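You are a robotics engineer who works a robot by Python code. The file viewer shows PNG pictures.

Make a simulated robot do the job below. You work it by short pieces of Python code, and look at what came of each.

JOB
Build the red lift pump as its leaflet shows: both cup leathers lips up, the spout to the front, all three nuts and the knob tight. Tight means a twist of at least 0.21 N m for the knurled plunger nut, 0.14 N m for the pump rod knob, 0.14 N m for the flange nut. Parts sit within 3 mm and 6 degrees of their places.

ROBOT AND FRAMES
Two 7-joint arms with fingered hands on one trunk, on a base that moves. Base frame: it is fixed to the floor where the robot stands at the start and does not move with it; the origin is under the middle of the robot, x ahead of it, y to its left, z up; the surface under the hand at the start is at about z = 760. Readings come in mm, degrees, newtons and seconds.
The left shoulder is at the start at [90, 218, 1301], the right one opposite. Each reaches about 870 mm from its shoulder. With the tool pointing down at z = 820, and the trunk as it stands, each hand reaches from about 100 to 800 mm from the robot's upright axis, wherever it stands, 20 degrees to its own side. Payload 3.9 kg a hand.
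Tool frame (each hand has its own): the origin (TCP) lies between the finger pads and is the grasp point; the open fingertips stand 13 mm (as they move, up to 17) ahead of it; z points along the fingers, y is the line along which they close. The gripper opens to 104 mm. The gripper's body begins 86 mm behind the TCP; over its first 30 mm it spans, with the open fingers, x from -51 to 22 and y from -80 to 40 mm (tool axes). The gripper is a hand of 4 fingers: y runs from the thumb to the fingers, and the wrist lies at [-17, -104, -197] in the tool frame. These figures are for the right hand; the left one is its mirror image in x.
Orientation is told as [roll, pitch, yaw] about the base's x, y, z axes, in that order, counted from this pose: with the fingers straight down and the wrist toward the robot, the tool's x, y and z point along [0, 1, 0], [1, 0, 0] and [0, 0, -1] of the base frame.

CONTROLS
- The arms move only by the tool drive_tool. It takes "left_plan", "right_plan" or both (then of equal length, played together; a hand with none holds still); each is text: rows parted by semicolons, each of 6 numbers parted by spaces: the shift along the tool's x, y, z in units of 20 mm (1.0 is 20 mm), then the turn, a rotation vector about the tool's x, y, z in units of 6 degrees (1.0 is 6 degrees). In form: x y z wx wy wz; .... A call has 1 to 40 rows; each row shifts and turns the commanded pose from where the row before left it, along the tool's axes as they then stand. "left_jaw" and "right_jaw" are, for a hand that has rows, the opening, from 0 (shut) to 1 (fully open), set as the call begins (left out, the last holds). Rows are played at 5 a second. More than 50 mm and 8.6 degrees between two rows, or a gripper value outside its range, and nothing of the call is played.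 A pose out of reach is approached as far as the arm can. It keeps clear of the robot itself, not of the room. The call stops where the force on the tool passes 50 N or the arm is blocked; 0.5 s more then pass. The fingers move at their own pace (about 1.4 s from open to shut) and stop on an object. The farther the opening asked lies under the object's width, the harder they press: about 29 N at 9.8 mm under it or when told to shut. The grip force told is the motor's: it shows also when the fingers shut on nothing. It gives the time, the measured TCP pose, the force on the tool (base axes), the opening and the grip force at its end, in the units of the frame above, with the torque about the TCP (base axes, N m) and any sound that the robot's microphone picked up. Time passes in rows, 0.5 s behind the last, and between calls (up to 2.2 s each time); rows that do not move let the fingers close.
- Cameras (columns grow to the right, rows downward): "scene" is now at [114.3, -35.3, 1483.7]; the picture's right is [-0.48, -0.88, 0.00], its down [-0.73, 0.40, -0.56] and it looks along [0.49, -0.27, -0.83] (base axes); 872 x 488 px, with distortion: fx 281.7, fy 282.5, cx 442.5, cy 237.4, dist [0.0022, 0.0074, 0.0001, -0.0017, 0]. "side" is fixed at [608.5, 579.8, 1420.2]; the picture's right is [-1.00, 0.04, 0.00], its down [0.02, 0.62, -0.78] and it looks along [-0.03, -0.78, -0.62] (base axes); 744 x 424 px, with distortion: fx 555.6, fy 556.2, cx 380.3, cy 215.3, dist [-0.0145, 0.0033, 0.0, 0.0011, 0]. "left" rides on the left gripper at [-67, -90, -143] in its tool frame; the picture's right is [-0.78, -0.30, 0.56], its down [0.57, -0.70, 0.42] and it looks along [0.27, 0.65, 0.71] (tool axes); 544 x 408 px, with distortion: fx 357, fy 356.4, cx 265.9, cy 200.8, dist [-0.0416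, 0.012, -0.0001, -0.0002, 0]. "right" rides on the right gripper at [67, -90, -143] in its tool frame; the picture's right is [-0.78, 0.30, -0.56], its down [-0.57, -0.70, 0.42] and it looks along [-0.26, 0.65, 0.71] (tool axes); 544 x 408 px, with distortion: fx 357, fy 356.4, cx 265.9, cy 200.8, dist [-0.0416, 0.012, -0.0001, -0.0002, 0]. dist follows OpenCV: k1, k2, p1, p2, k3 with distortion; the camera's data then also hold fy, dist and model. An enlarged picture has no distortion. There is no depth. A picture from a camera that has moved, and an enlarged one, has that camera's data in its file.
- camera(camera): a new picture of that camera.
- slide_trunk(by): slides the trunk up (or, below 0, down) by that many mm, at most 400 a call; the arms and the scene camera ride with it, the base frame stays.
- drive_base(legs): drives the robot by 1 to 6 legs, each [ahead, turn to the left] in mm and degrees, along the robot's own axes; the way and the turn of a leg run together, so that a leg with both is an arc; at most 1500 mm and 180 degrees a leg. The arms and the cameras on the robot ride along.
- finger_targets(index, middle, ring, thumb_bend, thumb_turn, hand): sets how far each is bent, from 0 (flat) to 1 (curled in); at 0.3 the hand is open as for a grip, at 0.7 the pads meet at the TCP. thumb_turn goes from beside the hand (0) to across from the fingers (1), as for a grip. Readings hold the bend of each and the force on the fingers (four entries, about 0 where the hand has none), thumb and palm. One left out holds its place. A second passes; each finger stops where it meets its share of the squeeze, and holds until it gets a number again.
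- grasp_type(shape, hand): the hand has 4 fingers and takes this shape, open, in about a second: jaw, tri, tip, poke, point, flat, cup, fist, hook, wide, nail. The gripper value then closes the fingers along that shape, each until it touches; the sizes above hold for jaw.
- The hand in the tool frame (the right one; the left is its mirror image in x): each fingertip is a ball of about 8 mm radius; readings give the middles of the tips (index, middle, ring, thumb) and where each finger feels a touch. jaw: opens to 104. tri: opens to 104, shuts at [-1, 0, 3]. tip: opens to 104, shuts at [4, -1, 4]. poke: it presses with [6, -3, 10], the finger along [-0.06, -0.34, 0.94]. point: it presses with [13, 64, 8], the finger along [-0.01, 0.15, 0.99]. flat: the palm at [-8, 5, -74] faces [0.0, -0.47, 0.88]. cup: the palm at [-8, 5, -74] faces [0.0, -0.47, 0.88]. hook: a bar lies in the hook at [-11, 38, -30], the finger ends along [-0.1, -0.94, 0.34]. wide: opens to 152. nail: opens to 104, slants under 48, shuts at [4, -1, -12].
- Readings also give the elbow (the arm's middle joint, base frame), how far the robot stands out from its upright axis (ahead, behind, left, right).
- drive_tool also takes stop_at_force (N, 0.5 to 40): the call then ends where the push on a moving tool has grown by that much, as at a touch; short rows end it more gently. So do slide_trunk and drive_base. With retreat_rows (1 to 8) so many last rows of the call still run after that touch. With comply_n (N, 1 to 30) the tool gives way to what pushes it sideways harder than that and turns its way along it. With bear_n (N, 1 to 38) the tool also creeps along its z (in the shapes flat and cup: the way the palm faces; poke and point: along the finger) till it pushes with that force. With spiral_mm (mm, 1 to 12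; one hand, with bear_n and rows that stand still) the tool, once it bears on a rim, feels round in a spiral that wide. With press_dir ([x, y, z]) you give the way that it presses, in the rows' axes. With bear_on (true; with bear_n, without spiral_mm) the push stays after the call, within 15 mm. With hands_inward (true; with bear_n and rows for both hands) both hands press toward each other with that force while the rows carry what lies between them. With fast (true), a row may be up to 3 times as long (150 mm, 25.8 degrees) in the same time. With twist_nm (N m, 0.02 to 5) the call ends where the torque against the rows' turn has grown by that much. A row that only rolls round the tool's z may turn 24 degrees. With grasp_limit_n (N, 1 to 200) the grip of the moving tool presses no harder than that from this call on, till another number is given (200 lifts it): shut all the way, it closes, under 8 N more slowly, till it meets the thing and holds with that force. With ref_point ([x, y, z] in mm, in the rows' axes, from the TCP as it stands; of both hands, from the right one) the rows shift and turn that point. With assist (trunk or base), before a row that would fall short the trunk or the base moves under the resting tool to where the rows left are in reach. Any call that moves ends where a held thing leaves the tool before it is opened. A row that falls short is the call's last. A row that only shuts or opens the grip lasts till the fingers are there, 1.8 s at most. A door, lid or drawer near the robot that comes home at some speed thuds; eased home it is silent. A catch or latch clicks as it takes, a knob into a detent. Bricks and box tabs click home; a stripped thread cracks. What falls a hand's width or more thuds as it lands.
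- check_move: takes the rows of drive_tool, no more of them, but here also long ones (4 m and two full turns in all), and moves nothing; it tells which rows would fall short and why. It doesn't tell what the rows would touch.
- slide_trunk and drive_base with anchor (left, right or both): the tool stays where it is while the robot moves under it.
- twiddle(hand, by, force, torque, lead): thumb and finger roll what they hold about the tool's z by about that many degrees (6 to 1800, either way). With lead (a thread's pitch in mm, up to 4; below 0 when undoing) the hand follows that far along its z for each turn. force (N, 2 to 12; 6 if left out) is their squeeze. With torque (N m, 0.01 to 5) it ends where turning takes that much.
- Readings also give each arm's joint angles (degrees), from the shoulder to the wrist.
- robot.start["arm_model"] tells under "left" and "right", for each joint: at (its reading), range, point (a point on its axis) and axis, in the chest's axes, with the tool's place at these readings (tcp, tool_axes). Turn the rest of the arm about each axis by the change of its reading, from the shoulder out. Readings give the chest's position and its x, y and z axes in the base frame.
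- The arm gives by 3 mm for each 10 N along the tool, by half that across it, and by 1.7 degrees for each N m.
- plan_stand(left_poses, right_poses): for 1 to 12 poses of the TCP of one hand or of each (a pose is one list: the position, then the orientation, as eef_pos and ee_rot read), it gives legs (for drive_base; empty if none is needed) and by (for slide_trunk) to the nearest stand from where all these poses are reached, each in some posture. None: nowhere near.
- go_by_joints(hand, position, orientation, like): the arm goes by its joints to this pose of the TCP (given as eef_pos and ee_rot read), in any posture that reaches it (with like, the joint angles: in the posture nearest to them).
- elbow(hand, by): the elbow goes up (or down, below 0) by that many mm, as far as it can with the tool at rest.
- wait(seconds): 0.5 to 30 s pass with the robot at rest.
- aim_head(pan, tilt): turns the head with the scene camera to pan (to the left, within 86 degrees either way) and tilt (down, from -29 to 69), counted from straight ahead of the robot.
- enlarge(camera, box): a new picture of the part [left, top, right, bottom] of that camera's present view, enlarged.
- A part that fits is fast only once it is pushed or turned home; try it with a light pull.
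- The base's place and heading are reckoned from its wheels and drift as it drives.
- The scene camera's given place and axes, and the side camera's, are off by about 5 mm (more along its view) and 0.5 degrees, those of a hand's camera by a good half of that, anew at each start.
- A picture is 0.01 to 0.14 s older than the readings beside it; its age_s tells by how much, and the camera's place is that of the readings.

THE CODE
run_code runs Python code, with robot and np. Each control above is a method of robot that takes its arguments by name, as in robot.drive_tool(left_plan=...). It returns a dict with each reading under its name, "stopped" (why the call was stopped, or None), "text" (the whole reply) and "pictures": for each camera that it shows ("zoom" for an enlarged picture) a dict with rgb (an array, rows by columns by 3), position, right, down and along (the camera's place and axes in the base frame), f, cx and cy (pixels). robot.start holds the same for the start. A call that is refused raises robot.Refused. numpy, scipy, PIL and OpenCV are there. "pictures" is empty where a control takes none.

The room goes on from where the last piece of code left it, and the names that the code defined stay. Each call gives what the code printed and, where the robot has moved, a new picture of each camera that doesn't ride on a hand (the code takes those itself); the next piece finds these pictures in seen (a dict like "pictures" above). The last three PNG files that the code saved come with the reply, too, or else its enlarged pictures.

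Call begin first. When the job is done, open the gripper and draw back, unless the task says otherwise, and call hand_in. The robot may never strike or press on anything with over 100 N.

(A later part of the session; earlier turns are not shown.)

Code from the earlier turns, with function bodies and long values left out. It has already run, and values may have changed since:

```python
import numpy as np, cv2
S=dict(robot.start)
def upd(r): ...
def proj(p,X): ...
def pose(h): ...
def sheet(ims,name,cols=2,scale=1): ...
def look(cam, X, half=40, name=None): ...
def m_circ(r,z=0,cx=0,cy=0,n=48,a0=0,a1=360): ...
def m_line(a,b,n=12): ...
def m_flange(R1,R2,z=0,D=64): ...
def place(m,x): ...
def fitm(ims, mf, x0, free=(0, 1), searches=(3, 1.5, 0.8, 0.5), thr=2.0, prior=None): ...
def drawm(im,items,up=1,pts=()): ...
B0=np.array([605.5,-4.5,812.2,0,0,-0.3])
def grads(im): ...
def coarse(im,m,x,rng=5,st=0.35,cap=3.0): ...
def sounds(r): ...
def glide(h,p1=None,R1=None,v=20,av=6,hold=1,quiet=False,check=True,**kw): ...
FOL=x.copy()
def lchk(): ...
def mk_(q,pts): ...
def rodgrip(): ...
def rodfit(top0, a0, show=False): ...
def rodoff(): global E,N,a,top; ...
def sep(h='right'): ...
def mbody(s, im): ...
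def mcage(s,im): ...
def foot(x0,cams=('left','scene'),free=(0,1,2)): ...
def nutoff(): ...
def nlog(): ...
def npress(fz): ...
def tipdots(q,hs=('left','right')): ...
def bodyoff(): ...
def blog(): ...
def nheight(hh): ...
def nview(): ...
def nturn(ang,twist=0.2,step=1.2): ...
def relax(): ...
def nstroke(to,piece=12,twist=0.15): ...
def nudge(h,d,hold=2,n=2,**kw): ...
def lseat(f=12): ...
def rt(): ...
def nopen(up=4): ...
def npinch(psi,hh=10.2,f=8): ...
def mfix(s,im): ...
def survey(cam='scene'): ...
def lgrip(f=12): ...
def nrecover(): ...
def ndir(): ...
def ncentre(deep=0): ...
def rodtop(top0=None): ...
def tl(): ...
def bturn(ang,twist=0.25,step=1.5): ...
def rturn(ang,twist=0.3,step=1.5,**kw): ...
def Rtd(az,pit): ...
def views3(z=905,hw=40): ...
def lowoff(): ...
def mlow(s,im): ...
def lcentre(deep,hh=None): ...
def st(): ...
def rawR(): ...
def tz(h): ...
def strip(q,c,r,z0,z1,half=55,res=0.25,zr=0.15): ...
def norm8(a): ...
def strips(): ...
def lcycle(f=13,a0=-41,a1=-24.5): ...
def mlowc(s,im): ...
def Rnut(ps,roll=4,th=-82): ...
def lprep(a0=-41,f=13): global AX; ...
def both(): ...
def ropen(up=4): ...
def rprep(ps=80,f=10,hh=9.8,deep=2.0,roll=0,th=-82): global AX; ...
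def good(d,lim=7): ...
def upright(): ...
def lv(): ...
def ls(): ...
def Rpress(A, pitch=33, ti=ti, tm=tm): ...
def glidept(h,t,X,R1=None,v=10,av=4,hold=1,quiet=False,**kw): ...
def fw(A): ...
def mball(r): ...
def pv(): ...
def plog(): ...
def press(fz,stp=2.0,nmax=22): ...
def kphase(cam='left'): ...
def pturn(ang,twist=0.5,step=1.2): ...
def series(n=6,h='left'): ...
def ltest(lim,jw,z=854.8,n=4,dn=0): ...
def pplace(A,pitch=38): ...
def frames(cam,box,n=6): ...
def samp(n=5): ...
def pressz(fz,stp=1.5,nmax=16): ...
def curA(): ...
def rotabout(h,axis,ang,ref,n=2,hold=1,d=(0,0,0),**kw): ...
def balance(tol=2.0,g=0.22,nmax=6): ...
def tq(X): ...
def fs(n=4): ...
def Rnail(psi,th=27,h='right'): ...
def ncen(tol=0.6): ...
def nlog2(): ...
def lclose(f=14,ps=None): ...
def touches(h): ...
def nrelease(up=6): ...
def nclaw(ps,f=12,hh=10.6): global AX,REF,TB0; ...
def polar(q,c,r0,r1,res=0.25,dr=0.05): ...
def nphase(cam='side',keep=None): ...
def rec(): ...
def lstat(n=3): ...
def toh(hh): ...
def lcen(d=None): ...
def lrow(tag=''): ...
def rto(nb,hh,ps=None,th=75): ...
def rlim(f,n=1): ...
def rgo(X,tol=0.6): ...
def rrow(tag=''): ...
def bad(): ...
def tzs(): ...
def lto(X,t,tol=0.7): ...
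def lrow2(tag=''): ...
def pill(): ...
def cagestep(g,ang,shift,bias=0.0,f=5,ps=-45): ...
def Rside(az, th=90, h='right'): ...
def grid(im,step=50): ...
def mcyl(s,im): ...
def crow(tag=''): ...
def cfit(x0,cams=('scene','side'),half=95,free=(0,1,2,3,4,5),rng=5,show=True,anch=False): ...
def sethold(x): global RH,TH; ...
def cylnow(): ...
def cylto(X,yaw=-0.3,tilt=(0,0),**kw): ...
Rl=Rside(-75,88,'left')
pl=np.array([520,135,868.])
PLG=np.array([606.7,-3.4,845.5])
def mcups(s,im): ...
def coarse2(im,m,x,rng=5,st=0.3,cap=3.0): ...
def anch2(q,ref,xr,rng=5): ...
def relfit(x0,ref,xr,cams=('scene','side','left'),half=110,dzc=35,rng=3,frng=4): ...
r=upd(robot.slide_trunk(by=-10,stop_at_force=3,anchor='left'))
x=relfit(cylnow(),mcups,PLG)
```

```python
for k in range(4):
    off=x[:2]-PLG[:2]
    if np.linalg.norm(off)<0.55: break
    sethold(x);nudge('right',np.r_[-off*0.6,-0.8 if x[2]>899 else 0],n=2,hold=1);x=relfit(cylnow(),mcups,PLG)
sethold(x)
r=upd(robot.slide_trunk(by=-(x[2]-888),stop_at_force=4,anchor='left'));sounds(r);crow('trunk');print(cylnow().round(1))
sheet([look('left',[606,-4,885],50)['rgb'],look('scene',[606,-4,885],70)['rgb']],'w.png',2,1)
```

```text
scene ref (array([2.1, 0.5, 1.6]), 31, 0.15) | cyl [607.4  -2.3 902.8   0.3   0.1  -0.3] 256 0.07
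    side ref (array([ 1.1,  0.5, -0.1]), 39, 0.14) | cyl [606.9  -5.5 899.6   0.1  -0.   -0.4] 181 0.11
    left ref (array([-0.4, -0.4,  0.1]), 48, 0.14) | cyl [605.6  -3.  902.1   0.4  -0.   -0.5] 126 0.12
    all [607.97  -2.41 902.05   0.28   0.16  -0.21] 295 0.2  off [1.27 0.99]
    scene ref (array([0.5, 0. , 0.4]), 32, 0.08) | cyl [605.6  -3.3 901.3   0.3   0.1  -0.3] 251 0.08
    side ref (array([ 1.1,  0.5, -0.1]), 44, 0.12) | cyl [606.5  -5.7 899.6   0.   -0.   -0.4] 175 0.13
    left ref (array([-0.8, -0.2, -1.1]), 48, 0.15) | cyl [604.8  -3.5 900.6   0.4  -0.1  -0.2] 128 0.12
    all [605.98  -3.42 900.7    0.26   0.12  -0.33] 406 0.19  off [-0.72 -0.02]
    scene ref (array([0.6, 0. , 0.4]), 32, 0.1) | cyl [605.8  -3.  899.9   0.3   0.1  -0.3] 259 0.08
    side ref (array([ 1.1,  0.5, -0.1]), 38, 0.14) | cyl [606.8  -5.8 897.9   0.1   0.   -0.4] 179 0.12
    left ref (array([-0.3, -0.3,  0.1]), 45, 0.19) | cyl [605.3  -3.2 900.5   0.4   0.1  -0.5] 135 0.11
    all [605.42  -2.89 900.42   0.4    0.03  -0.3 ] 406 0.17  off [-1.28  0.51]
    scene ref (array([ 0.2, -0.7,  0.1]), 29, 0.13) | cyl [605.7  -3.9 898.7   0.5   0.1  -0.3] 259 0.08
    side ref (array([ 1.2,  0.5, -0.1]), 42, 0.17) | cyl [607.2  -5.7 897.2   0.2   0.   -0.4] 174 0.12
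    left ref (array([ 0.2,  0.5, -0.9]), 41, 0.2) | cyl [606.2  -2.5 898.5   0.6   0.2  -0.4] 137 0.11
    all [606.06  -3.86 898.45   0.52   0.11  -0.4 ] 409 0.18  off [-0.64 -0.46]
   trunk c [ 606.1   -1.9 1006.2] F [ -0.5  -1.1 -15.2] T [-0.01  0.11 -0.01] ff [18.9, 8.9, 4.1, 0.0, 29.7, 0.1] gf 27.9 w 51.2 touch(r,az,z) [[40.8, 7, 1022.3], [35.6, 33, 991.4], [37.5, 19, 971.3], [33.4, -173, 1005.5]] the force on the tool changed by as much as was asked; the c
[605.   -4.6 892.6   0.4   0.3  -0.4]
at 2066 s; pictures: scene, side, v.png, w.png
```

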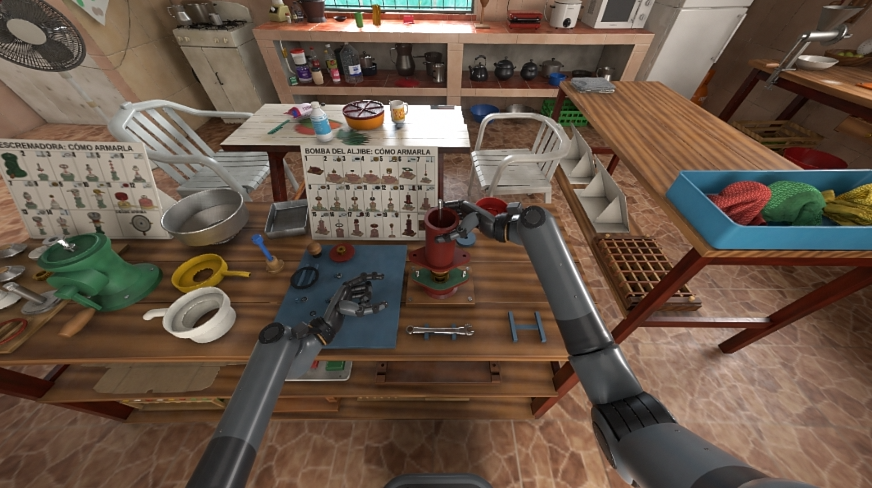

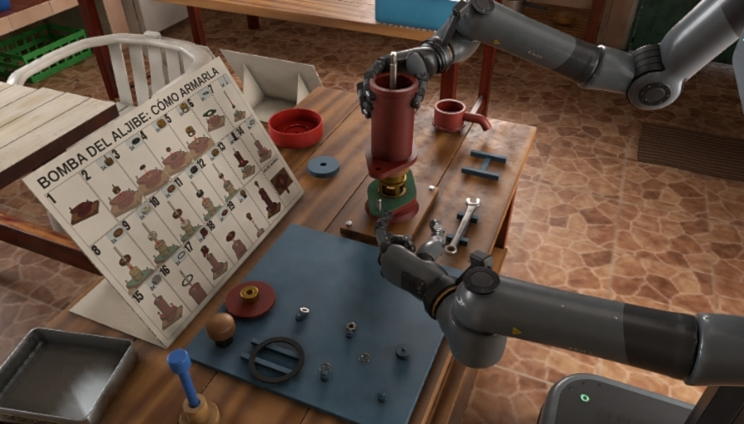

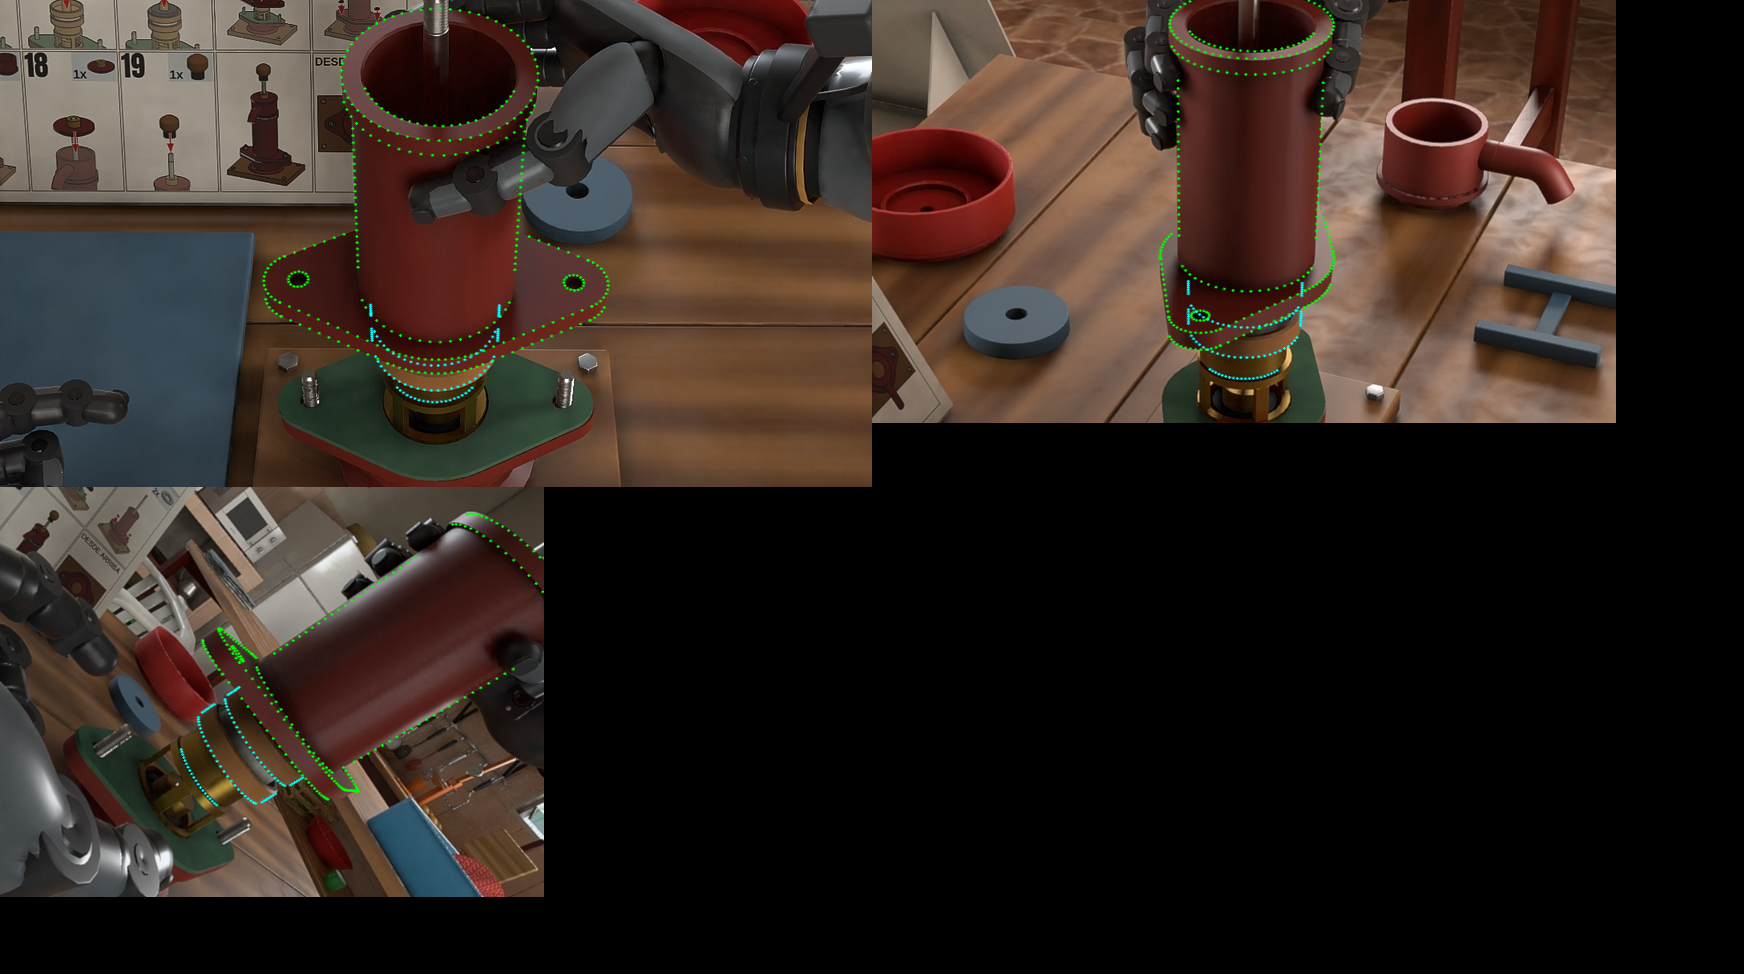

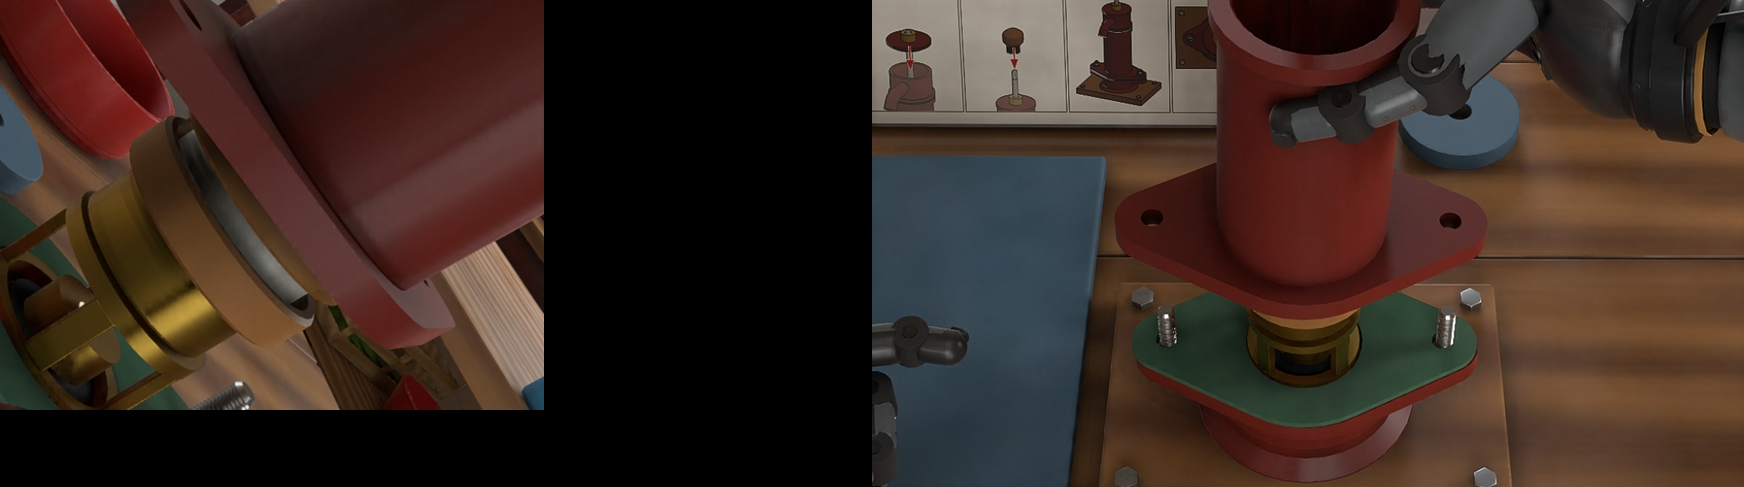

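```python
def mbase(s,im):
    o=[]
    for sy in(64,-64):
        v=im['position']-(B0[:3]+[0,sy,20]);an=np.arctan2(v[1],v[0])
        for c in(an+1.56,an-1.56): o.append(m_line([4*np.cos(c),sy+4*np.sin(c),7],[4*np.cos(c),sy+4*np.sin(c),22],8))
        o.append(m_circ(3.2,25.3,0,sy,n=12))
    v=im['position']-B0[:3];v2=v[:2]/np.linalg.norm(v[:2]);top=m_flange(45.9,16,-10)
    nrm=np.c_[top[:,4],-top[:,3]];nrm*=np.sign((nrm*top[:,:2]).sum(1))[:,None];o.append(top[nrm@v2>0.3])
    return np.vstack(o)
x0=cylnow();x0[2]-=3
x=relfit(x0,mfix,B0,half=135,dzc=15,rng=7);print(cylnow().round(1))
upd(robot.wait(seconds=1));crow('wait')
```

```text
scene ref (array([ 0. , -0.4,  0. ]), 72, 0.13) | cyl [607.5  -2.  889.4   2.1  -0.3   1. ] 244 0.08
    side ref (array([ 0.4,  0.5, -0.4]), 32, 0.16) | cyl [608.1  -4.4 887.7   1.8  -0.4   0.9] 187 0.14
    left ref (array([-0.4,  0.1, -0.9]), 42, 0.19) | cyl [607.5  -2.3 889.6   2.   -0.6   0.9] 117 0.17
    all [607.35  -1.95 889.49   2.02  -0.26   0.98] 417 0.17  off [1.85 2.55]
[605.   -4.6 892.6   0.4   0.3  -0.4]
   wait c [ 606.    -2.3 1006.2] F [ -1.7  -0.7 -14.8] T [-0.04  0.23 -0.01] ff [19.4, 8.3, 3.4, 0.1, 30.0, 0.0] gf 27.9 w 50.5 touch(r,az,z) [[40.0, 8, 1021.4], [35.6, 33, 990.7], [37.4, 17, 971.8], [35.9, -172, 1002.7]]
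at 2067 s; pictures: scene, side, v.png
```

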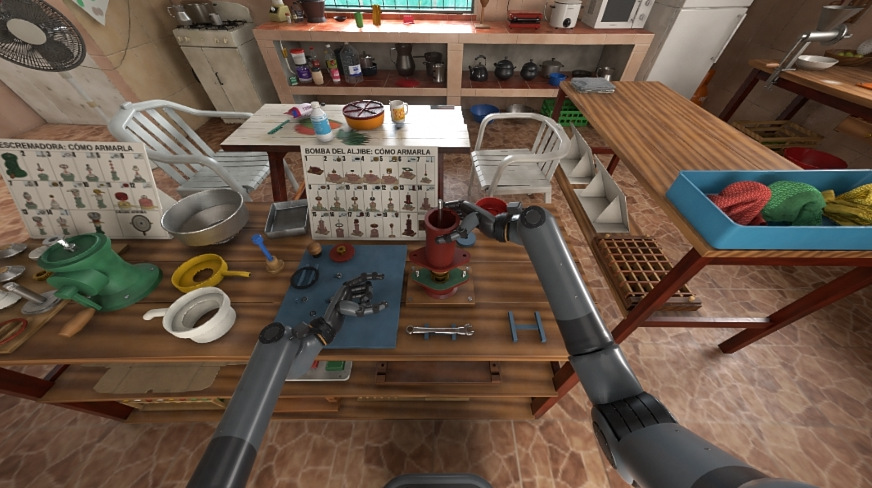

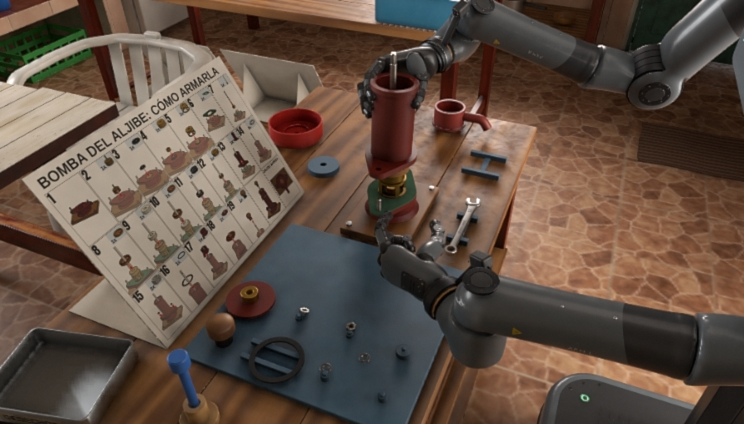

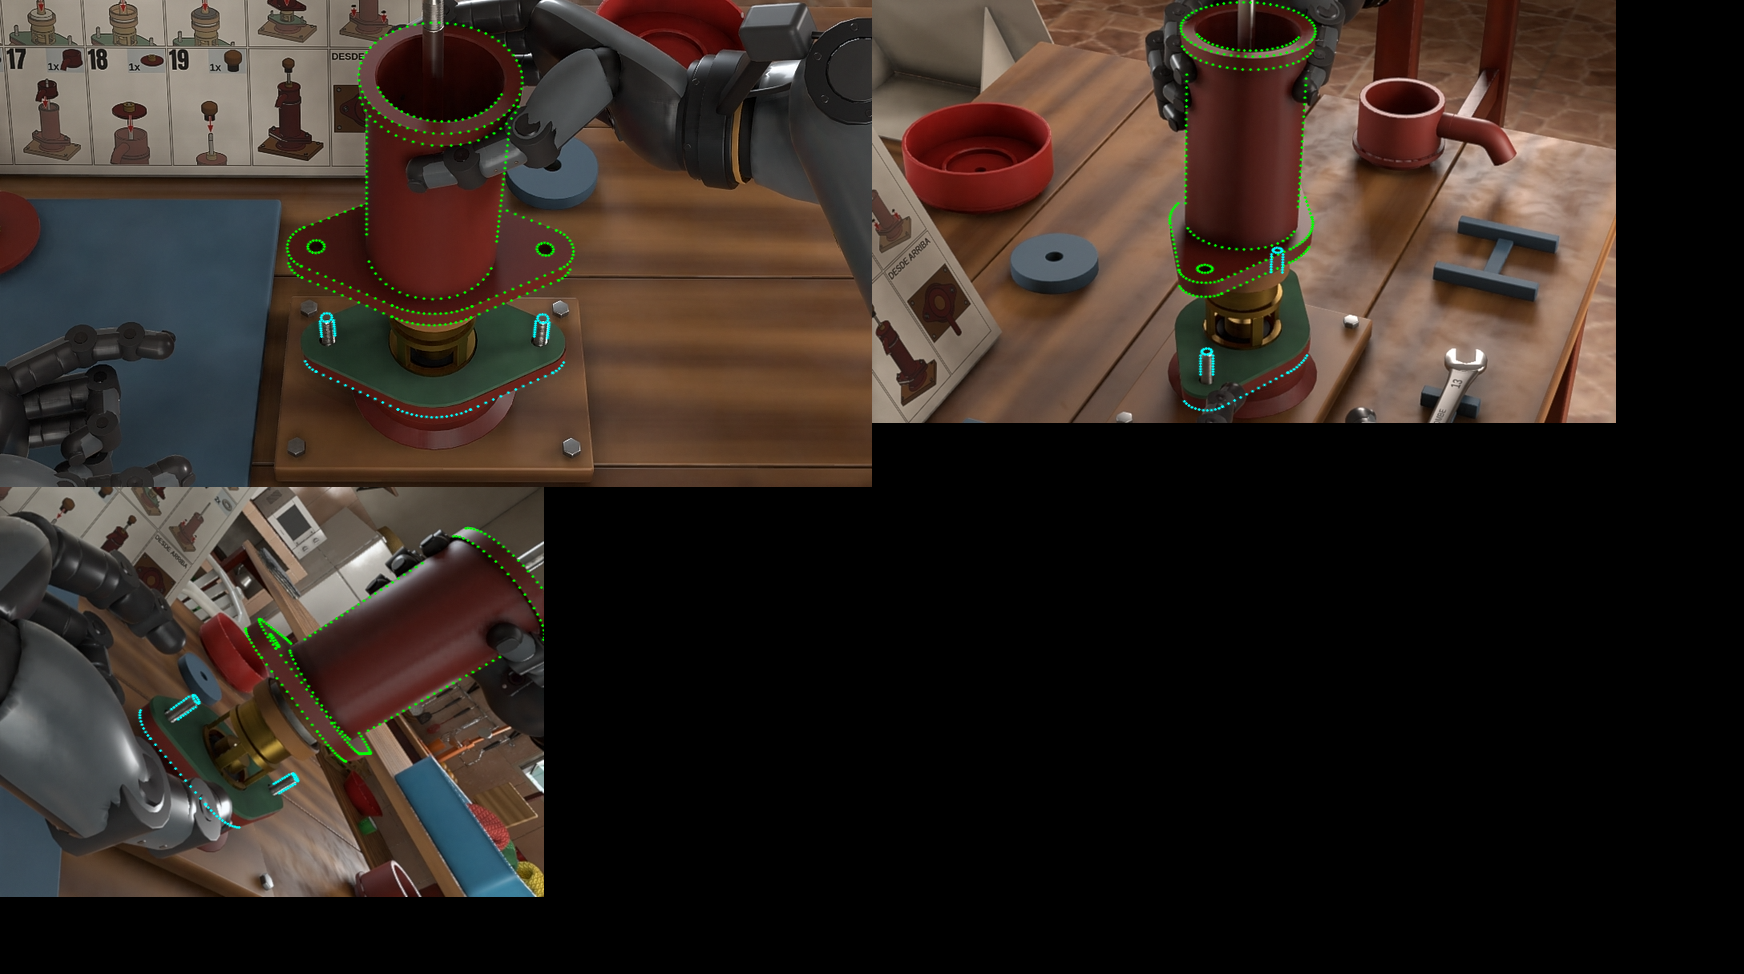

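```python
sethold(x)
cylto([606.7,-3.2,884.5],v=2,av=0.8,stop_at_force=6);crow()
x=relfit(cylnow(),mfix,B0,half=135,dzc=15,rng=5);sethold(x)
if abs(x[3])<1.0 and abs(x[4])<1.0:
    r=upd(robot.slide_trunk(by=-(x[2]-866),stop_at_force=5,anchor='left'));sounds(r);crow('trunk');print(cylnow().round(1))
    x=relfit(cylnow(),mfix,B0,half=135,dzc=25,rng=5)
```

```text
at [608.5  -2.  884.8] F [ -0.4  -0.5 -15.4] [20.6, 12.4, -10.5, 94.8, 73.5, -58.5, 26.1] 
    c [ 606.9    1.1 1001.5] F [ -0.4  -0.5 -15.4] T [0.03 0.03 0.03] ff [20.4, 8.6, 3.7, 0.0, 30.2, 0.1] gf 27.9 w 50.5 touch(r,az,z) [[40.3, 10, 1017.7], [37.8, 34, 985.8], [38.5, 19, 967.2], [34.2, -179, 999.9]] 
    scene ref (array([ 0. , -0.4,  0. ]), 70, 0.12) | cyl [608.1  -3.1 884.4   0.8  -0.9   0.2] 252 0.08
    side ref (array([ 0.5,  0.5, -0.3]), 34, 0.16) | cyl [609.   -5.8 882.6   0.5  -1.    0.1] 183 0.13
    left ref (array([-1.8, -0.6, -1.7]), 35, 0.32) | cyl [609.   -3.2 884.4   0.6  -1.   -0.2] 144 0.13
    all [608.24  -3.05 884.26   0.79  -0.87   0.21] 434 0.16  off [2.74 1.45]
   trunk c [606.6   2.3 986.6] F [ -2.   -0.9 -15.7] T [0.06 0.17 0.02] ff [22.6, 7.1, 3.9, 0.0, 32.2, 0.1] gf 28.1 w 48.4 touch(r,az,z) [[41.0, 9, 1001.0], [36.9, 38, 971.3], [38.8, 21, 951.6], [34.2, -176, 989.5]] the force on the tool changed by as much as was asked; the c
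[607.1  -1.8 869.3   0.8  -0.5   0.2]
    scene ref (array([ 0. , -0.3,  0. ]), 73, 0.12) | cyl [607.7  -3.7 867.7   1.5  -0.5   2.7] 230 0.08
    side ref (array([ 0.4,  0.4, -0.4]), 32, 0.12) | cyl [608.5  -6.1 866.    1.3  -0.6   2.6] 179 0.15
    left ref (array([-1. , -0.4, -0.9]), 31, 0.36) | cyl [608.8  -4.1 867.4   1.3  -0.7   2.1] 134 0.16
    all [607.88  -3.75 867.39   1.48  -0.47   2.74] 431 0.18  off [2.38 0.75]
at 2070 s; pictures: scene, side, v.png
```

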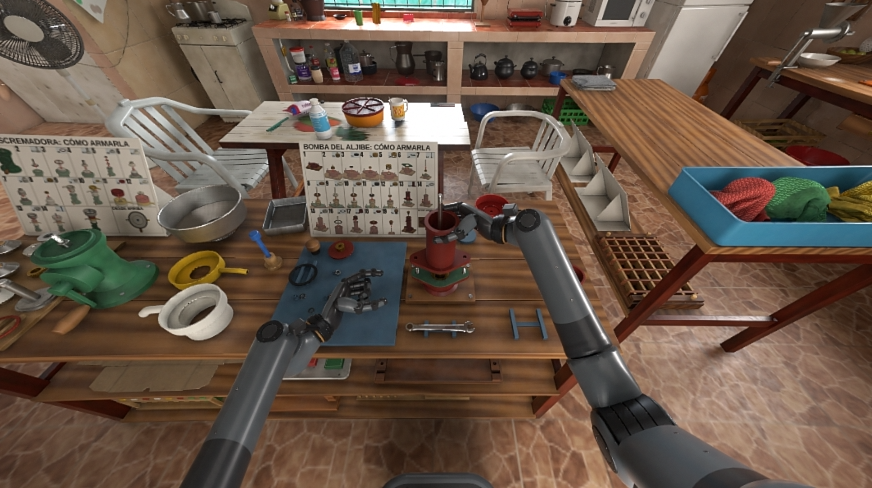

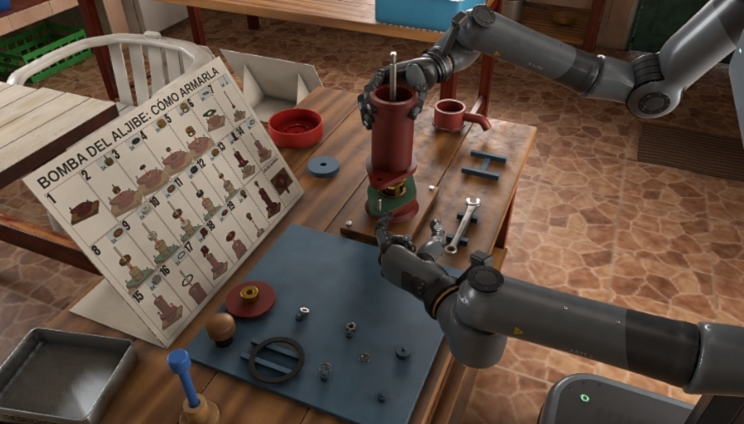

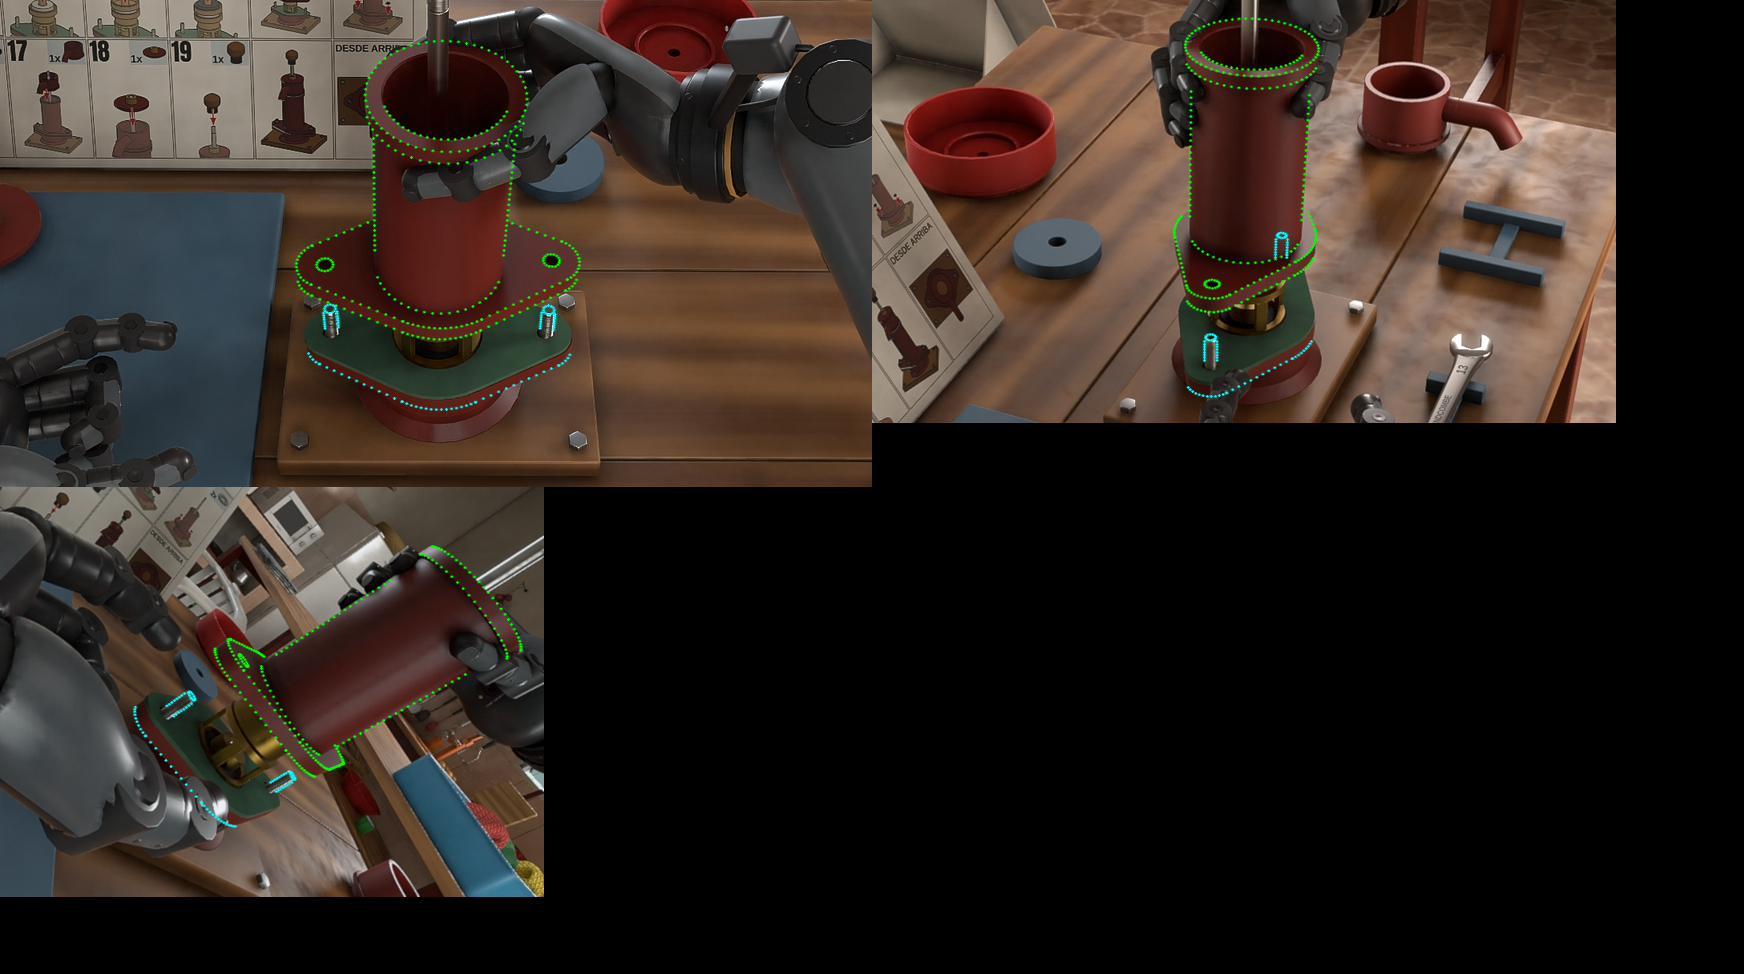

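```python
sethold(x)
cylto([605.5,-4.5,857],v=2.5,av=0.8,stop_at_force=7);crow()
x=relfit(cylnow(),mfix,B0,half=125,dzc=35,rng=5);sethold(x)
cylto([605.5,-4.5,846],v=2.5,av=0.8,stop_at_force=7);crow()
x=relfit(cylnow(),mfix,B0,half=115,dzc=40,rng=5);sethold(x)
```

```text
at [605.7  -6.2 856.3] F [ -1.5   0.7 -15.1] [18.7, 11.7, -12.1, 96.2, 68.7, -56.0, 29.1] 
    c [605.4   2.8 975.3] F [ -1.5   0.7 -15.1] T [0.19 0.19 0.02] ff [22.3, 7.9, 4.8, 0.0, 34.5, 0.0] gf 27.5 w 48.2 touch(r,az,z) [[39.5, 8, 990.2], [35.9, 35, 958.5], [36.8, 18, 940.0], [35.9, -178, 977.3]] 
    scene ref (array([ 0. , -0.3,  0. ]), 66, 0.12) | cyl [607.5  -4.2 857.3   0.4  -0.9   0.2] 235 0.1
    side ref (array([ 0.5,  0.4, -0.3]), 30, 0.16) | cyl [608.2  -6.1 855.8   0.2  -1.   -0. ] 193 0.13
    left ref (array([-1.5, -0.6, -1.2]), 26, 0.34) | cyl [608.2  -4.9 856.8   0.3  -1.3   0. ] 146 0.16
    all [607.86  -4.28 856.75   0.38  -0.88   0.08] 465 0.17  off [2.36 0.22]
  at [605.1  -4.2 846.5] F [  0.5   2.  -14.9] [18.2, 12.4, -13.2, 95.7, 68.7, -54.6, 29.4] 
    c [604.2   3.8 965. ] F [  0.5   2.  -14.9] T [ 0.24  0.01 -0.01] ff [22.3, 8.4, 5.5, 0.0, 35.1, 0.0] gf 27.9 w 47.9 touch(r,az,z) [[38.8, 8, 979.2], [35.5, 36, 947.2], [36.5, 19, 929.3], [36.0, 179, 966.8]] 
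    scene ref (array([ 0.2, -0.5,  0.1]), 57, 0.09) | cyl [607.4  -4.6 845.9   0.2  -1.   -0. ] 249 0.09
    side ref (array([ 0.4,  0.3, -0.2]), 36, 0.12) | cyl [608.2  -6.9 844.2   0.   -1.1  -0.2] 184 0.12
    left ref (array([-0.9, -0.3, -0.8]), 37, 0.17) | cyl [607.6  -4.9 845.8   0.1  -1.2  -0. ] 154 0.12
    all [607.53  -4.63 845.73   0.18  -1.    -0.03] 480 0.16  off [ 2.03 -0.13]
at 2074 s; pictures: scene, side, v.png
```

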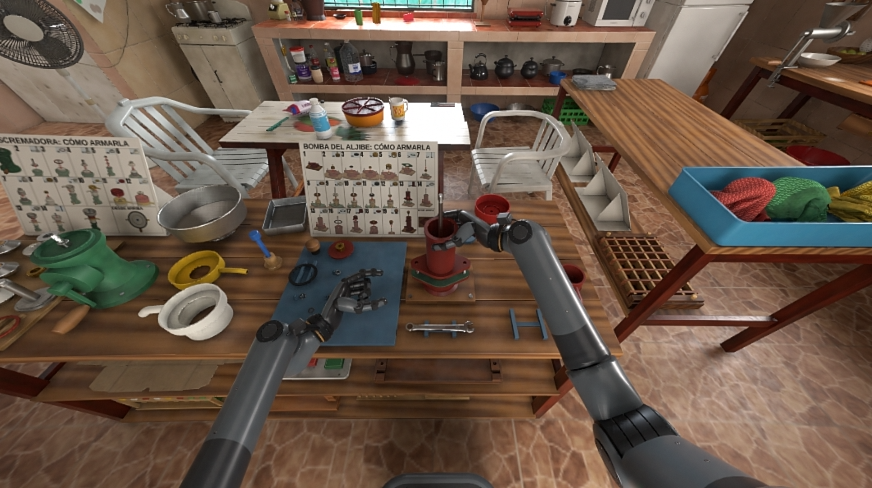

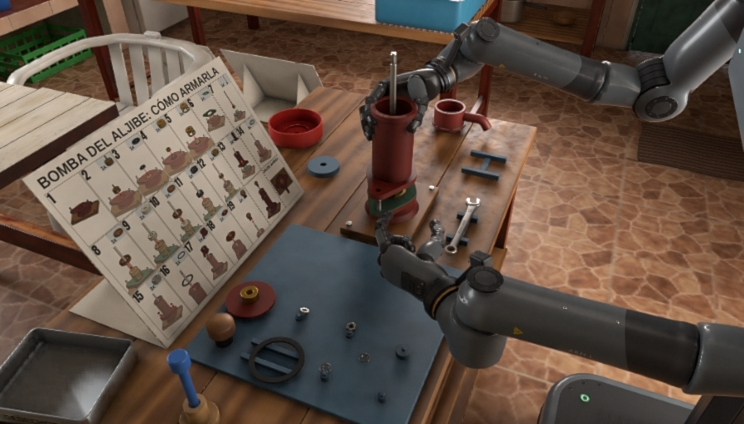

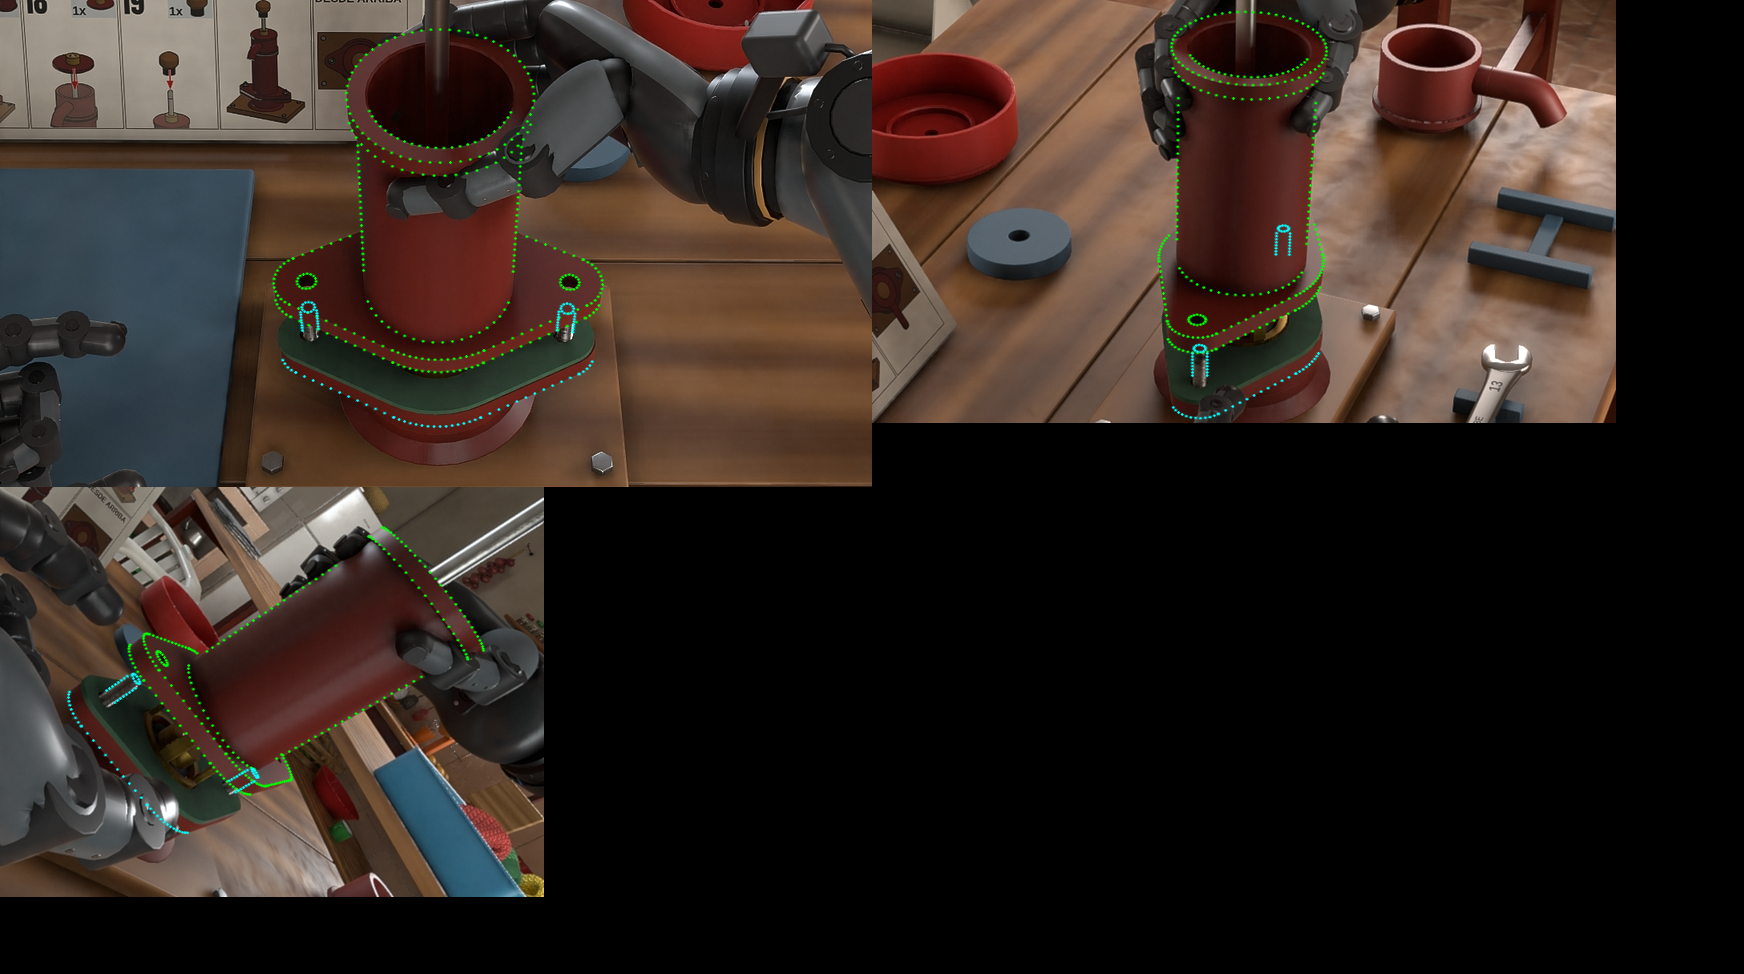

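```python
for k in range(5):
    zt=max(841.5,x[2]-1.5)
    cylto([605.5,-4.5,zt],v=2.5,av=0.8,stop_at_force=9);crow()
    x=relfit(cylnow(),mfix,B0,half=115,dzc=40,rng=4);sethold(x)
    if np.linalg.norm(x[:2]-B0[:2])<0.6 and abs(x[5]+0.3)<0.35: break
```

```text
at [605.8  -3.9 842.6] F [  0.4   1.  -14.8] [18.5, 12.4, -13.3, 95.3, 68.5, -54.9, 30.1] 
    c [604.2   4.7 961.9] F [  0.4   1.  -14.8] T [ 0.19 -0.04  0.03] ff [22.3, 8.4, 5.8, 0.0, 34.8, 0.0] gf 28.4 w 47.9 touch(r,az,z) [[39.0, 10, 975.6], [36.0, 40, 944.7], [36.4, 22, 925.1], [36.8, 177, 962.9]] 
    scene ref (array([ 0.1, -0.5,  0.1]), 51, 0.09) | cyl [606.8  -5.1 844.   -0.1  -0.4   0. ] 244 0.08
    side ref (array([ 0.5,  0.3, -0.2]), 31, 0.11) | cyl [607.7  -7.4 842.2  -0.3  -0.5   0. ] 192 0.12
    left ref (array([-0.7, -0.1, -0.9]), 40, 0.17) | cyl [607.2  -4.9 843.8  -0.1  -0.5   0.1] 160 0.13
    all [607.01  -5.05 843.77  -0.16  -0.4    0.03] 493 0.16  off [ 1.51 -0.55]
  at [607.6  -4.3 842.5] F [  1.3   0.9 -15.1] [18.3, 12.3, -13.5, 95.4, 67.9, -54.7, 30.9] 
    c [605.9   5.5 960.7] F [  1.3   0.9 -15.1] T [ 0.22 -0.08  0.02] ff [22.7, 9.0, 4.9, 0.0, 34.7, 0.0] gf 28.2 w 47.9 touch(r,az,z) [[41.2, 9, 973.9], [37.4, 38, 943.0], [38.6, 21, 923.8], [33.9, 175, 961.1]] 
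    scene ref (array([ 0.2, -0.4,  0.1]), 56, 0.06) | cyl [606.2  -4.7 842.7  -0.1  -0.   -0.4] 249 0.1
    side ref (array([ 0.5,  0.4, -0.2]), 27, 0.19) | cyl [607.1  -7.1 840.8  -0.3  -0.1  -0.4] 189 0.12
    left ref (array([-0.7, -0.3, -0.5]), 36, 0.18) | cyl [606.6  -5.  842.8  -0.2  -0.3  -0.4] 147 0.14
    all [606.18  -4.7  842.68  -0.12  -0.03  -0.34] 464 0.17  off [ 0.68 -0.2 ]
  at [604.4  -7.3 840.1] F [  0.5   1.3 -15.2] [18.1, 12.3, -13.5, 95.5, 68.0, -54.6, 30.6] 
    c [603.7   3.1 958.1] F [  0.5   1.3 -15.2] T [ 0.21 -0.12  0.05] ff [22.6, 8.8, 4.3, 0.0, 32.8, 0.1] gf 28.1 w 48.5 touch(r,az,z) [[38.3, 8, 972.1], [33.9, 36, 941.0], [34.7, 18, 922.0], [37.6, 180, 959.9]] 
    scene ref (array([ 0.2, -0.5,  0.1]), 54, 0.04) | cyl [604.5  -5.2 841.7  -0.3   0.3  -0.6] 252 0.1
    side ref (array([ 0.5,  0.4, -0.3]), 27, 0.13) | cyl [605.3  -7.2 839.9  -0.4   0.2  -0.6] 184 0.14
    left ref (array([-0.7, -0.1, -0.8]), 41, 0.12) | cyl [605.1  -5.1 841.5  -0.3   0.1  -0.5] 157 0.14
    all [604.67  -5.18 841.43  -0.29   0.29  -0.59] 483 0.15  off [-0.83 -0.68]
  at [606.   -4.1 842.5] F [  2.    0.4 -15.2] [18.1, 12.2, -13.3, 95.2, 68.5, -54.6, 30.0] 
    c [605.2   3.5 959.2] F [  2.    0.4 -15.2] T [ 0.19 -0.09  0.01] ff [22.3, 8.5, 4.2, 0.1, 32.1, 0.1] gf 27.7 w 48.5 touch(r,az,z) [[39.9, 7, 971.8], [35.9, 37, 942.0], [36.8, 19, 923.4], [35.7, 178, 961.4]] 
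    scene ref (array([ 0.1, -0.4,  0.1]), 48, 0.05) | cyl [604.4  -5.  841.6   0.    0.3  -0.6] 253 0.09
    side ref (array([-3.6,  0.8, -2.8]), 16, 0.26) | cyl [601.5  -7.1 836.8  -0.1   0.3  -0.7] 180 0.12
    left ref (array([-0.6, -0.1, -0.8]), 35, 0.16) | cyl [605.   -5.  841.3  -0.1   0.2  -0.8] 150 0.15
    all [604.73  -5.05 841.3   -0.02   0.31  -0.59] 402 0.15  off [-0.77 -0.55]
  at [604.3  -3.4 842. ] F [  0.9   0.9 -15.3] [18.3, 12.3, -13.3, 95.0, 69.1, -54.8, 29.4] 
    c [604.1   5.  959.9] F [  0.9   0.9 -15.3] T [ 0.22 -0.01  0.02] ff [20.2, 8.6, 4.6, 0.0, 32.6, 0.0] gf 27.7 w 48.3 touch(r,az,z) [[39.4, 10, 973.3], [35.7, 40, 943.2], [36.9, 21, 924.1], [36.3, 175, 962.4]] 
    scene ref (array([-4.6, -1.6, -3.4]), 53, 0.07) | cyl [600.1  -6.9 839.   -0.6   0.   -0.2] 244 0.09
    side ref (array([ 0.5,  0.3, -0.2]), 25, 0.13) | cyl [605.7  -8.  840.9  -0.8  -0.1  -0.1] 176 0.15
    left ref (array([-0.8, -0.3, -0.7]), 34, 0.22) | cyl [605.3  -6.  842.5  -0.7  -0.1  -0.1] 166 0.12
    all [605.15  -5.8  842.62  -0.96  -0.25  -0.52] 313 0.24  off [-0.35 -1.3 ]
at 2080 s; pictures: scene, side, v.png
```

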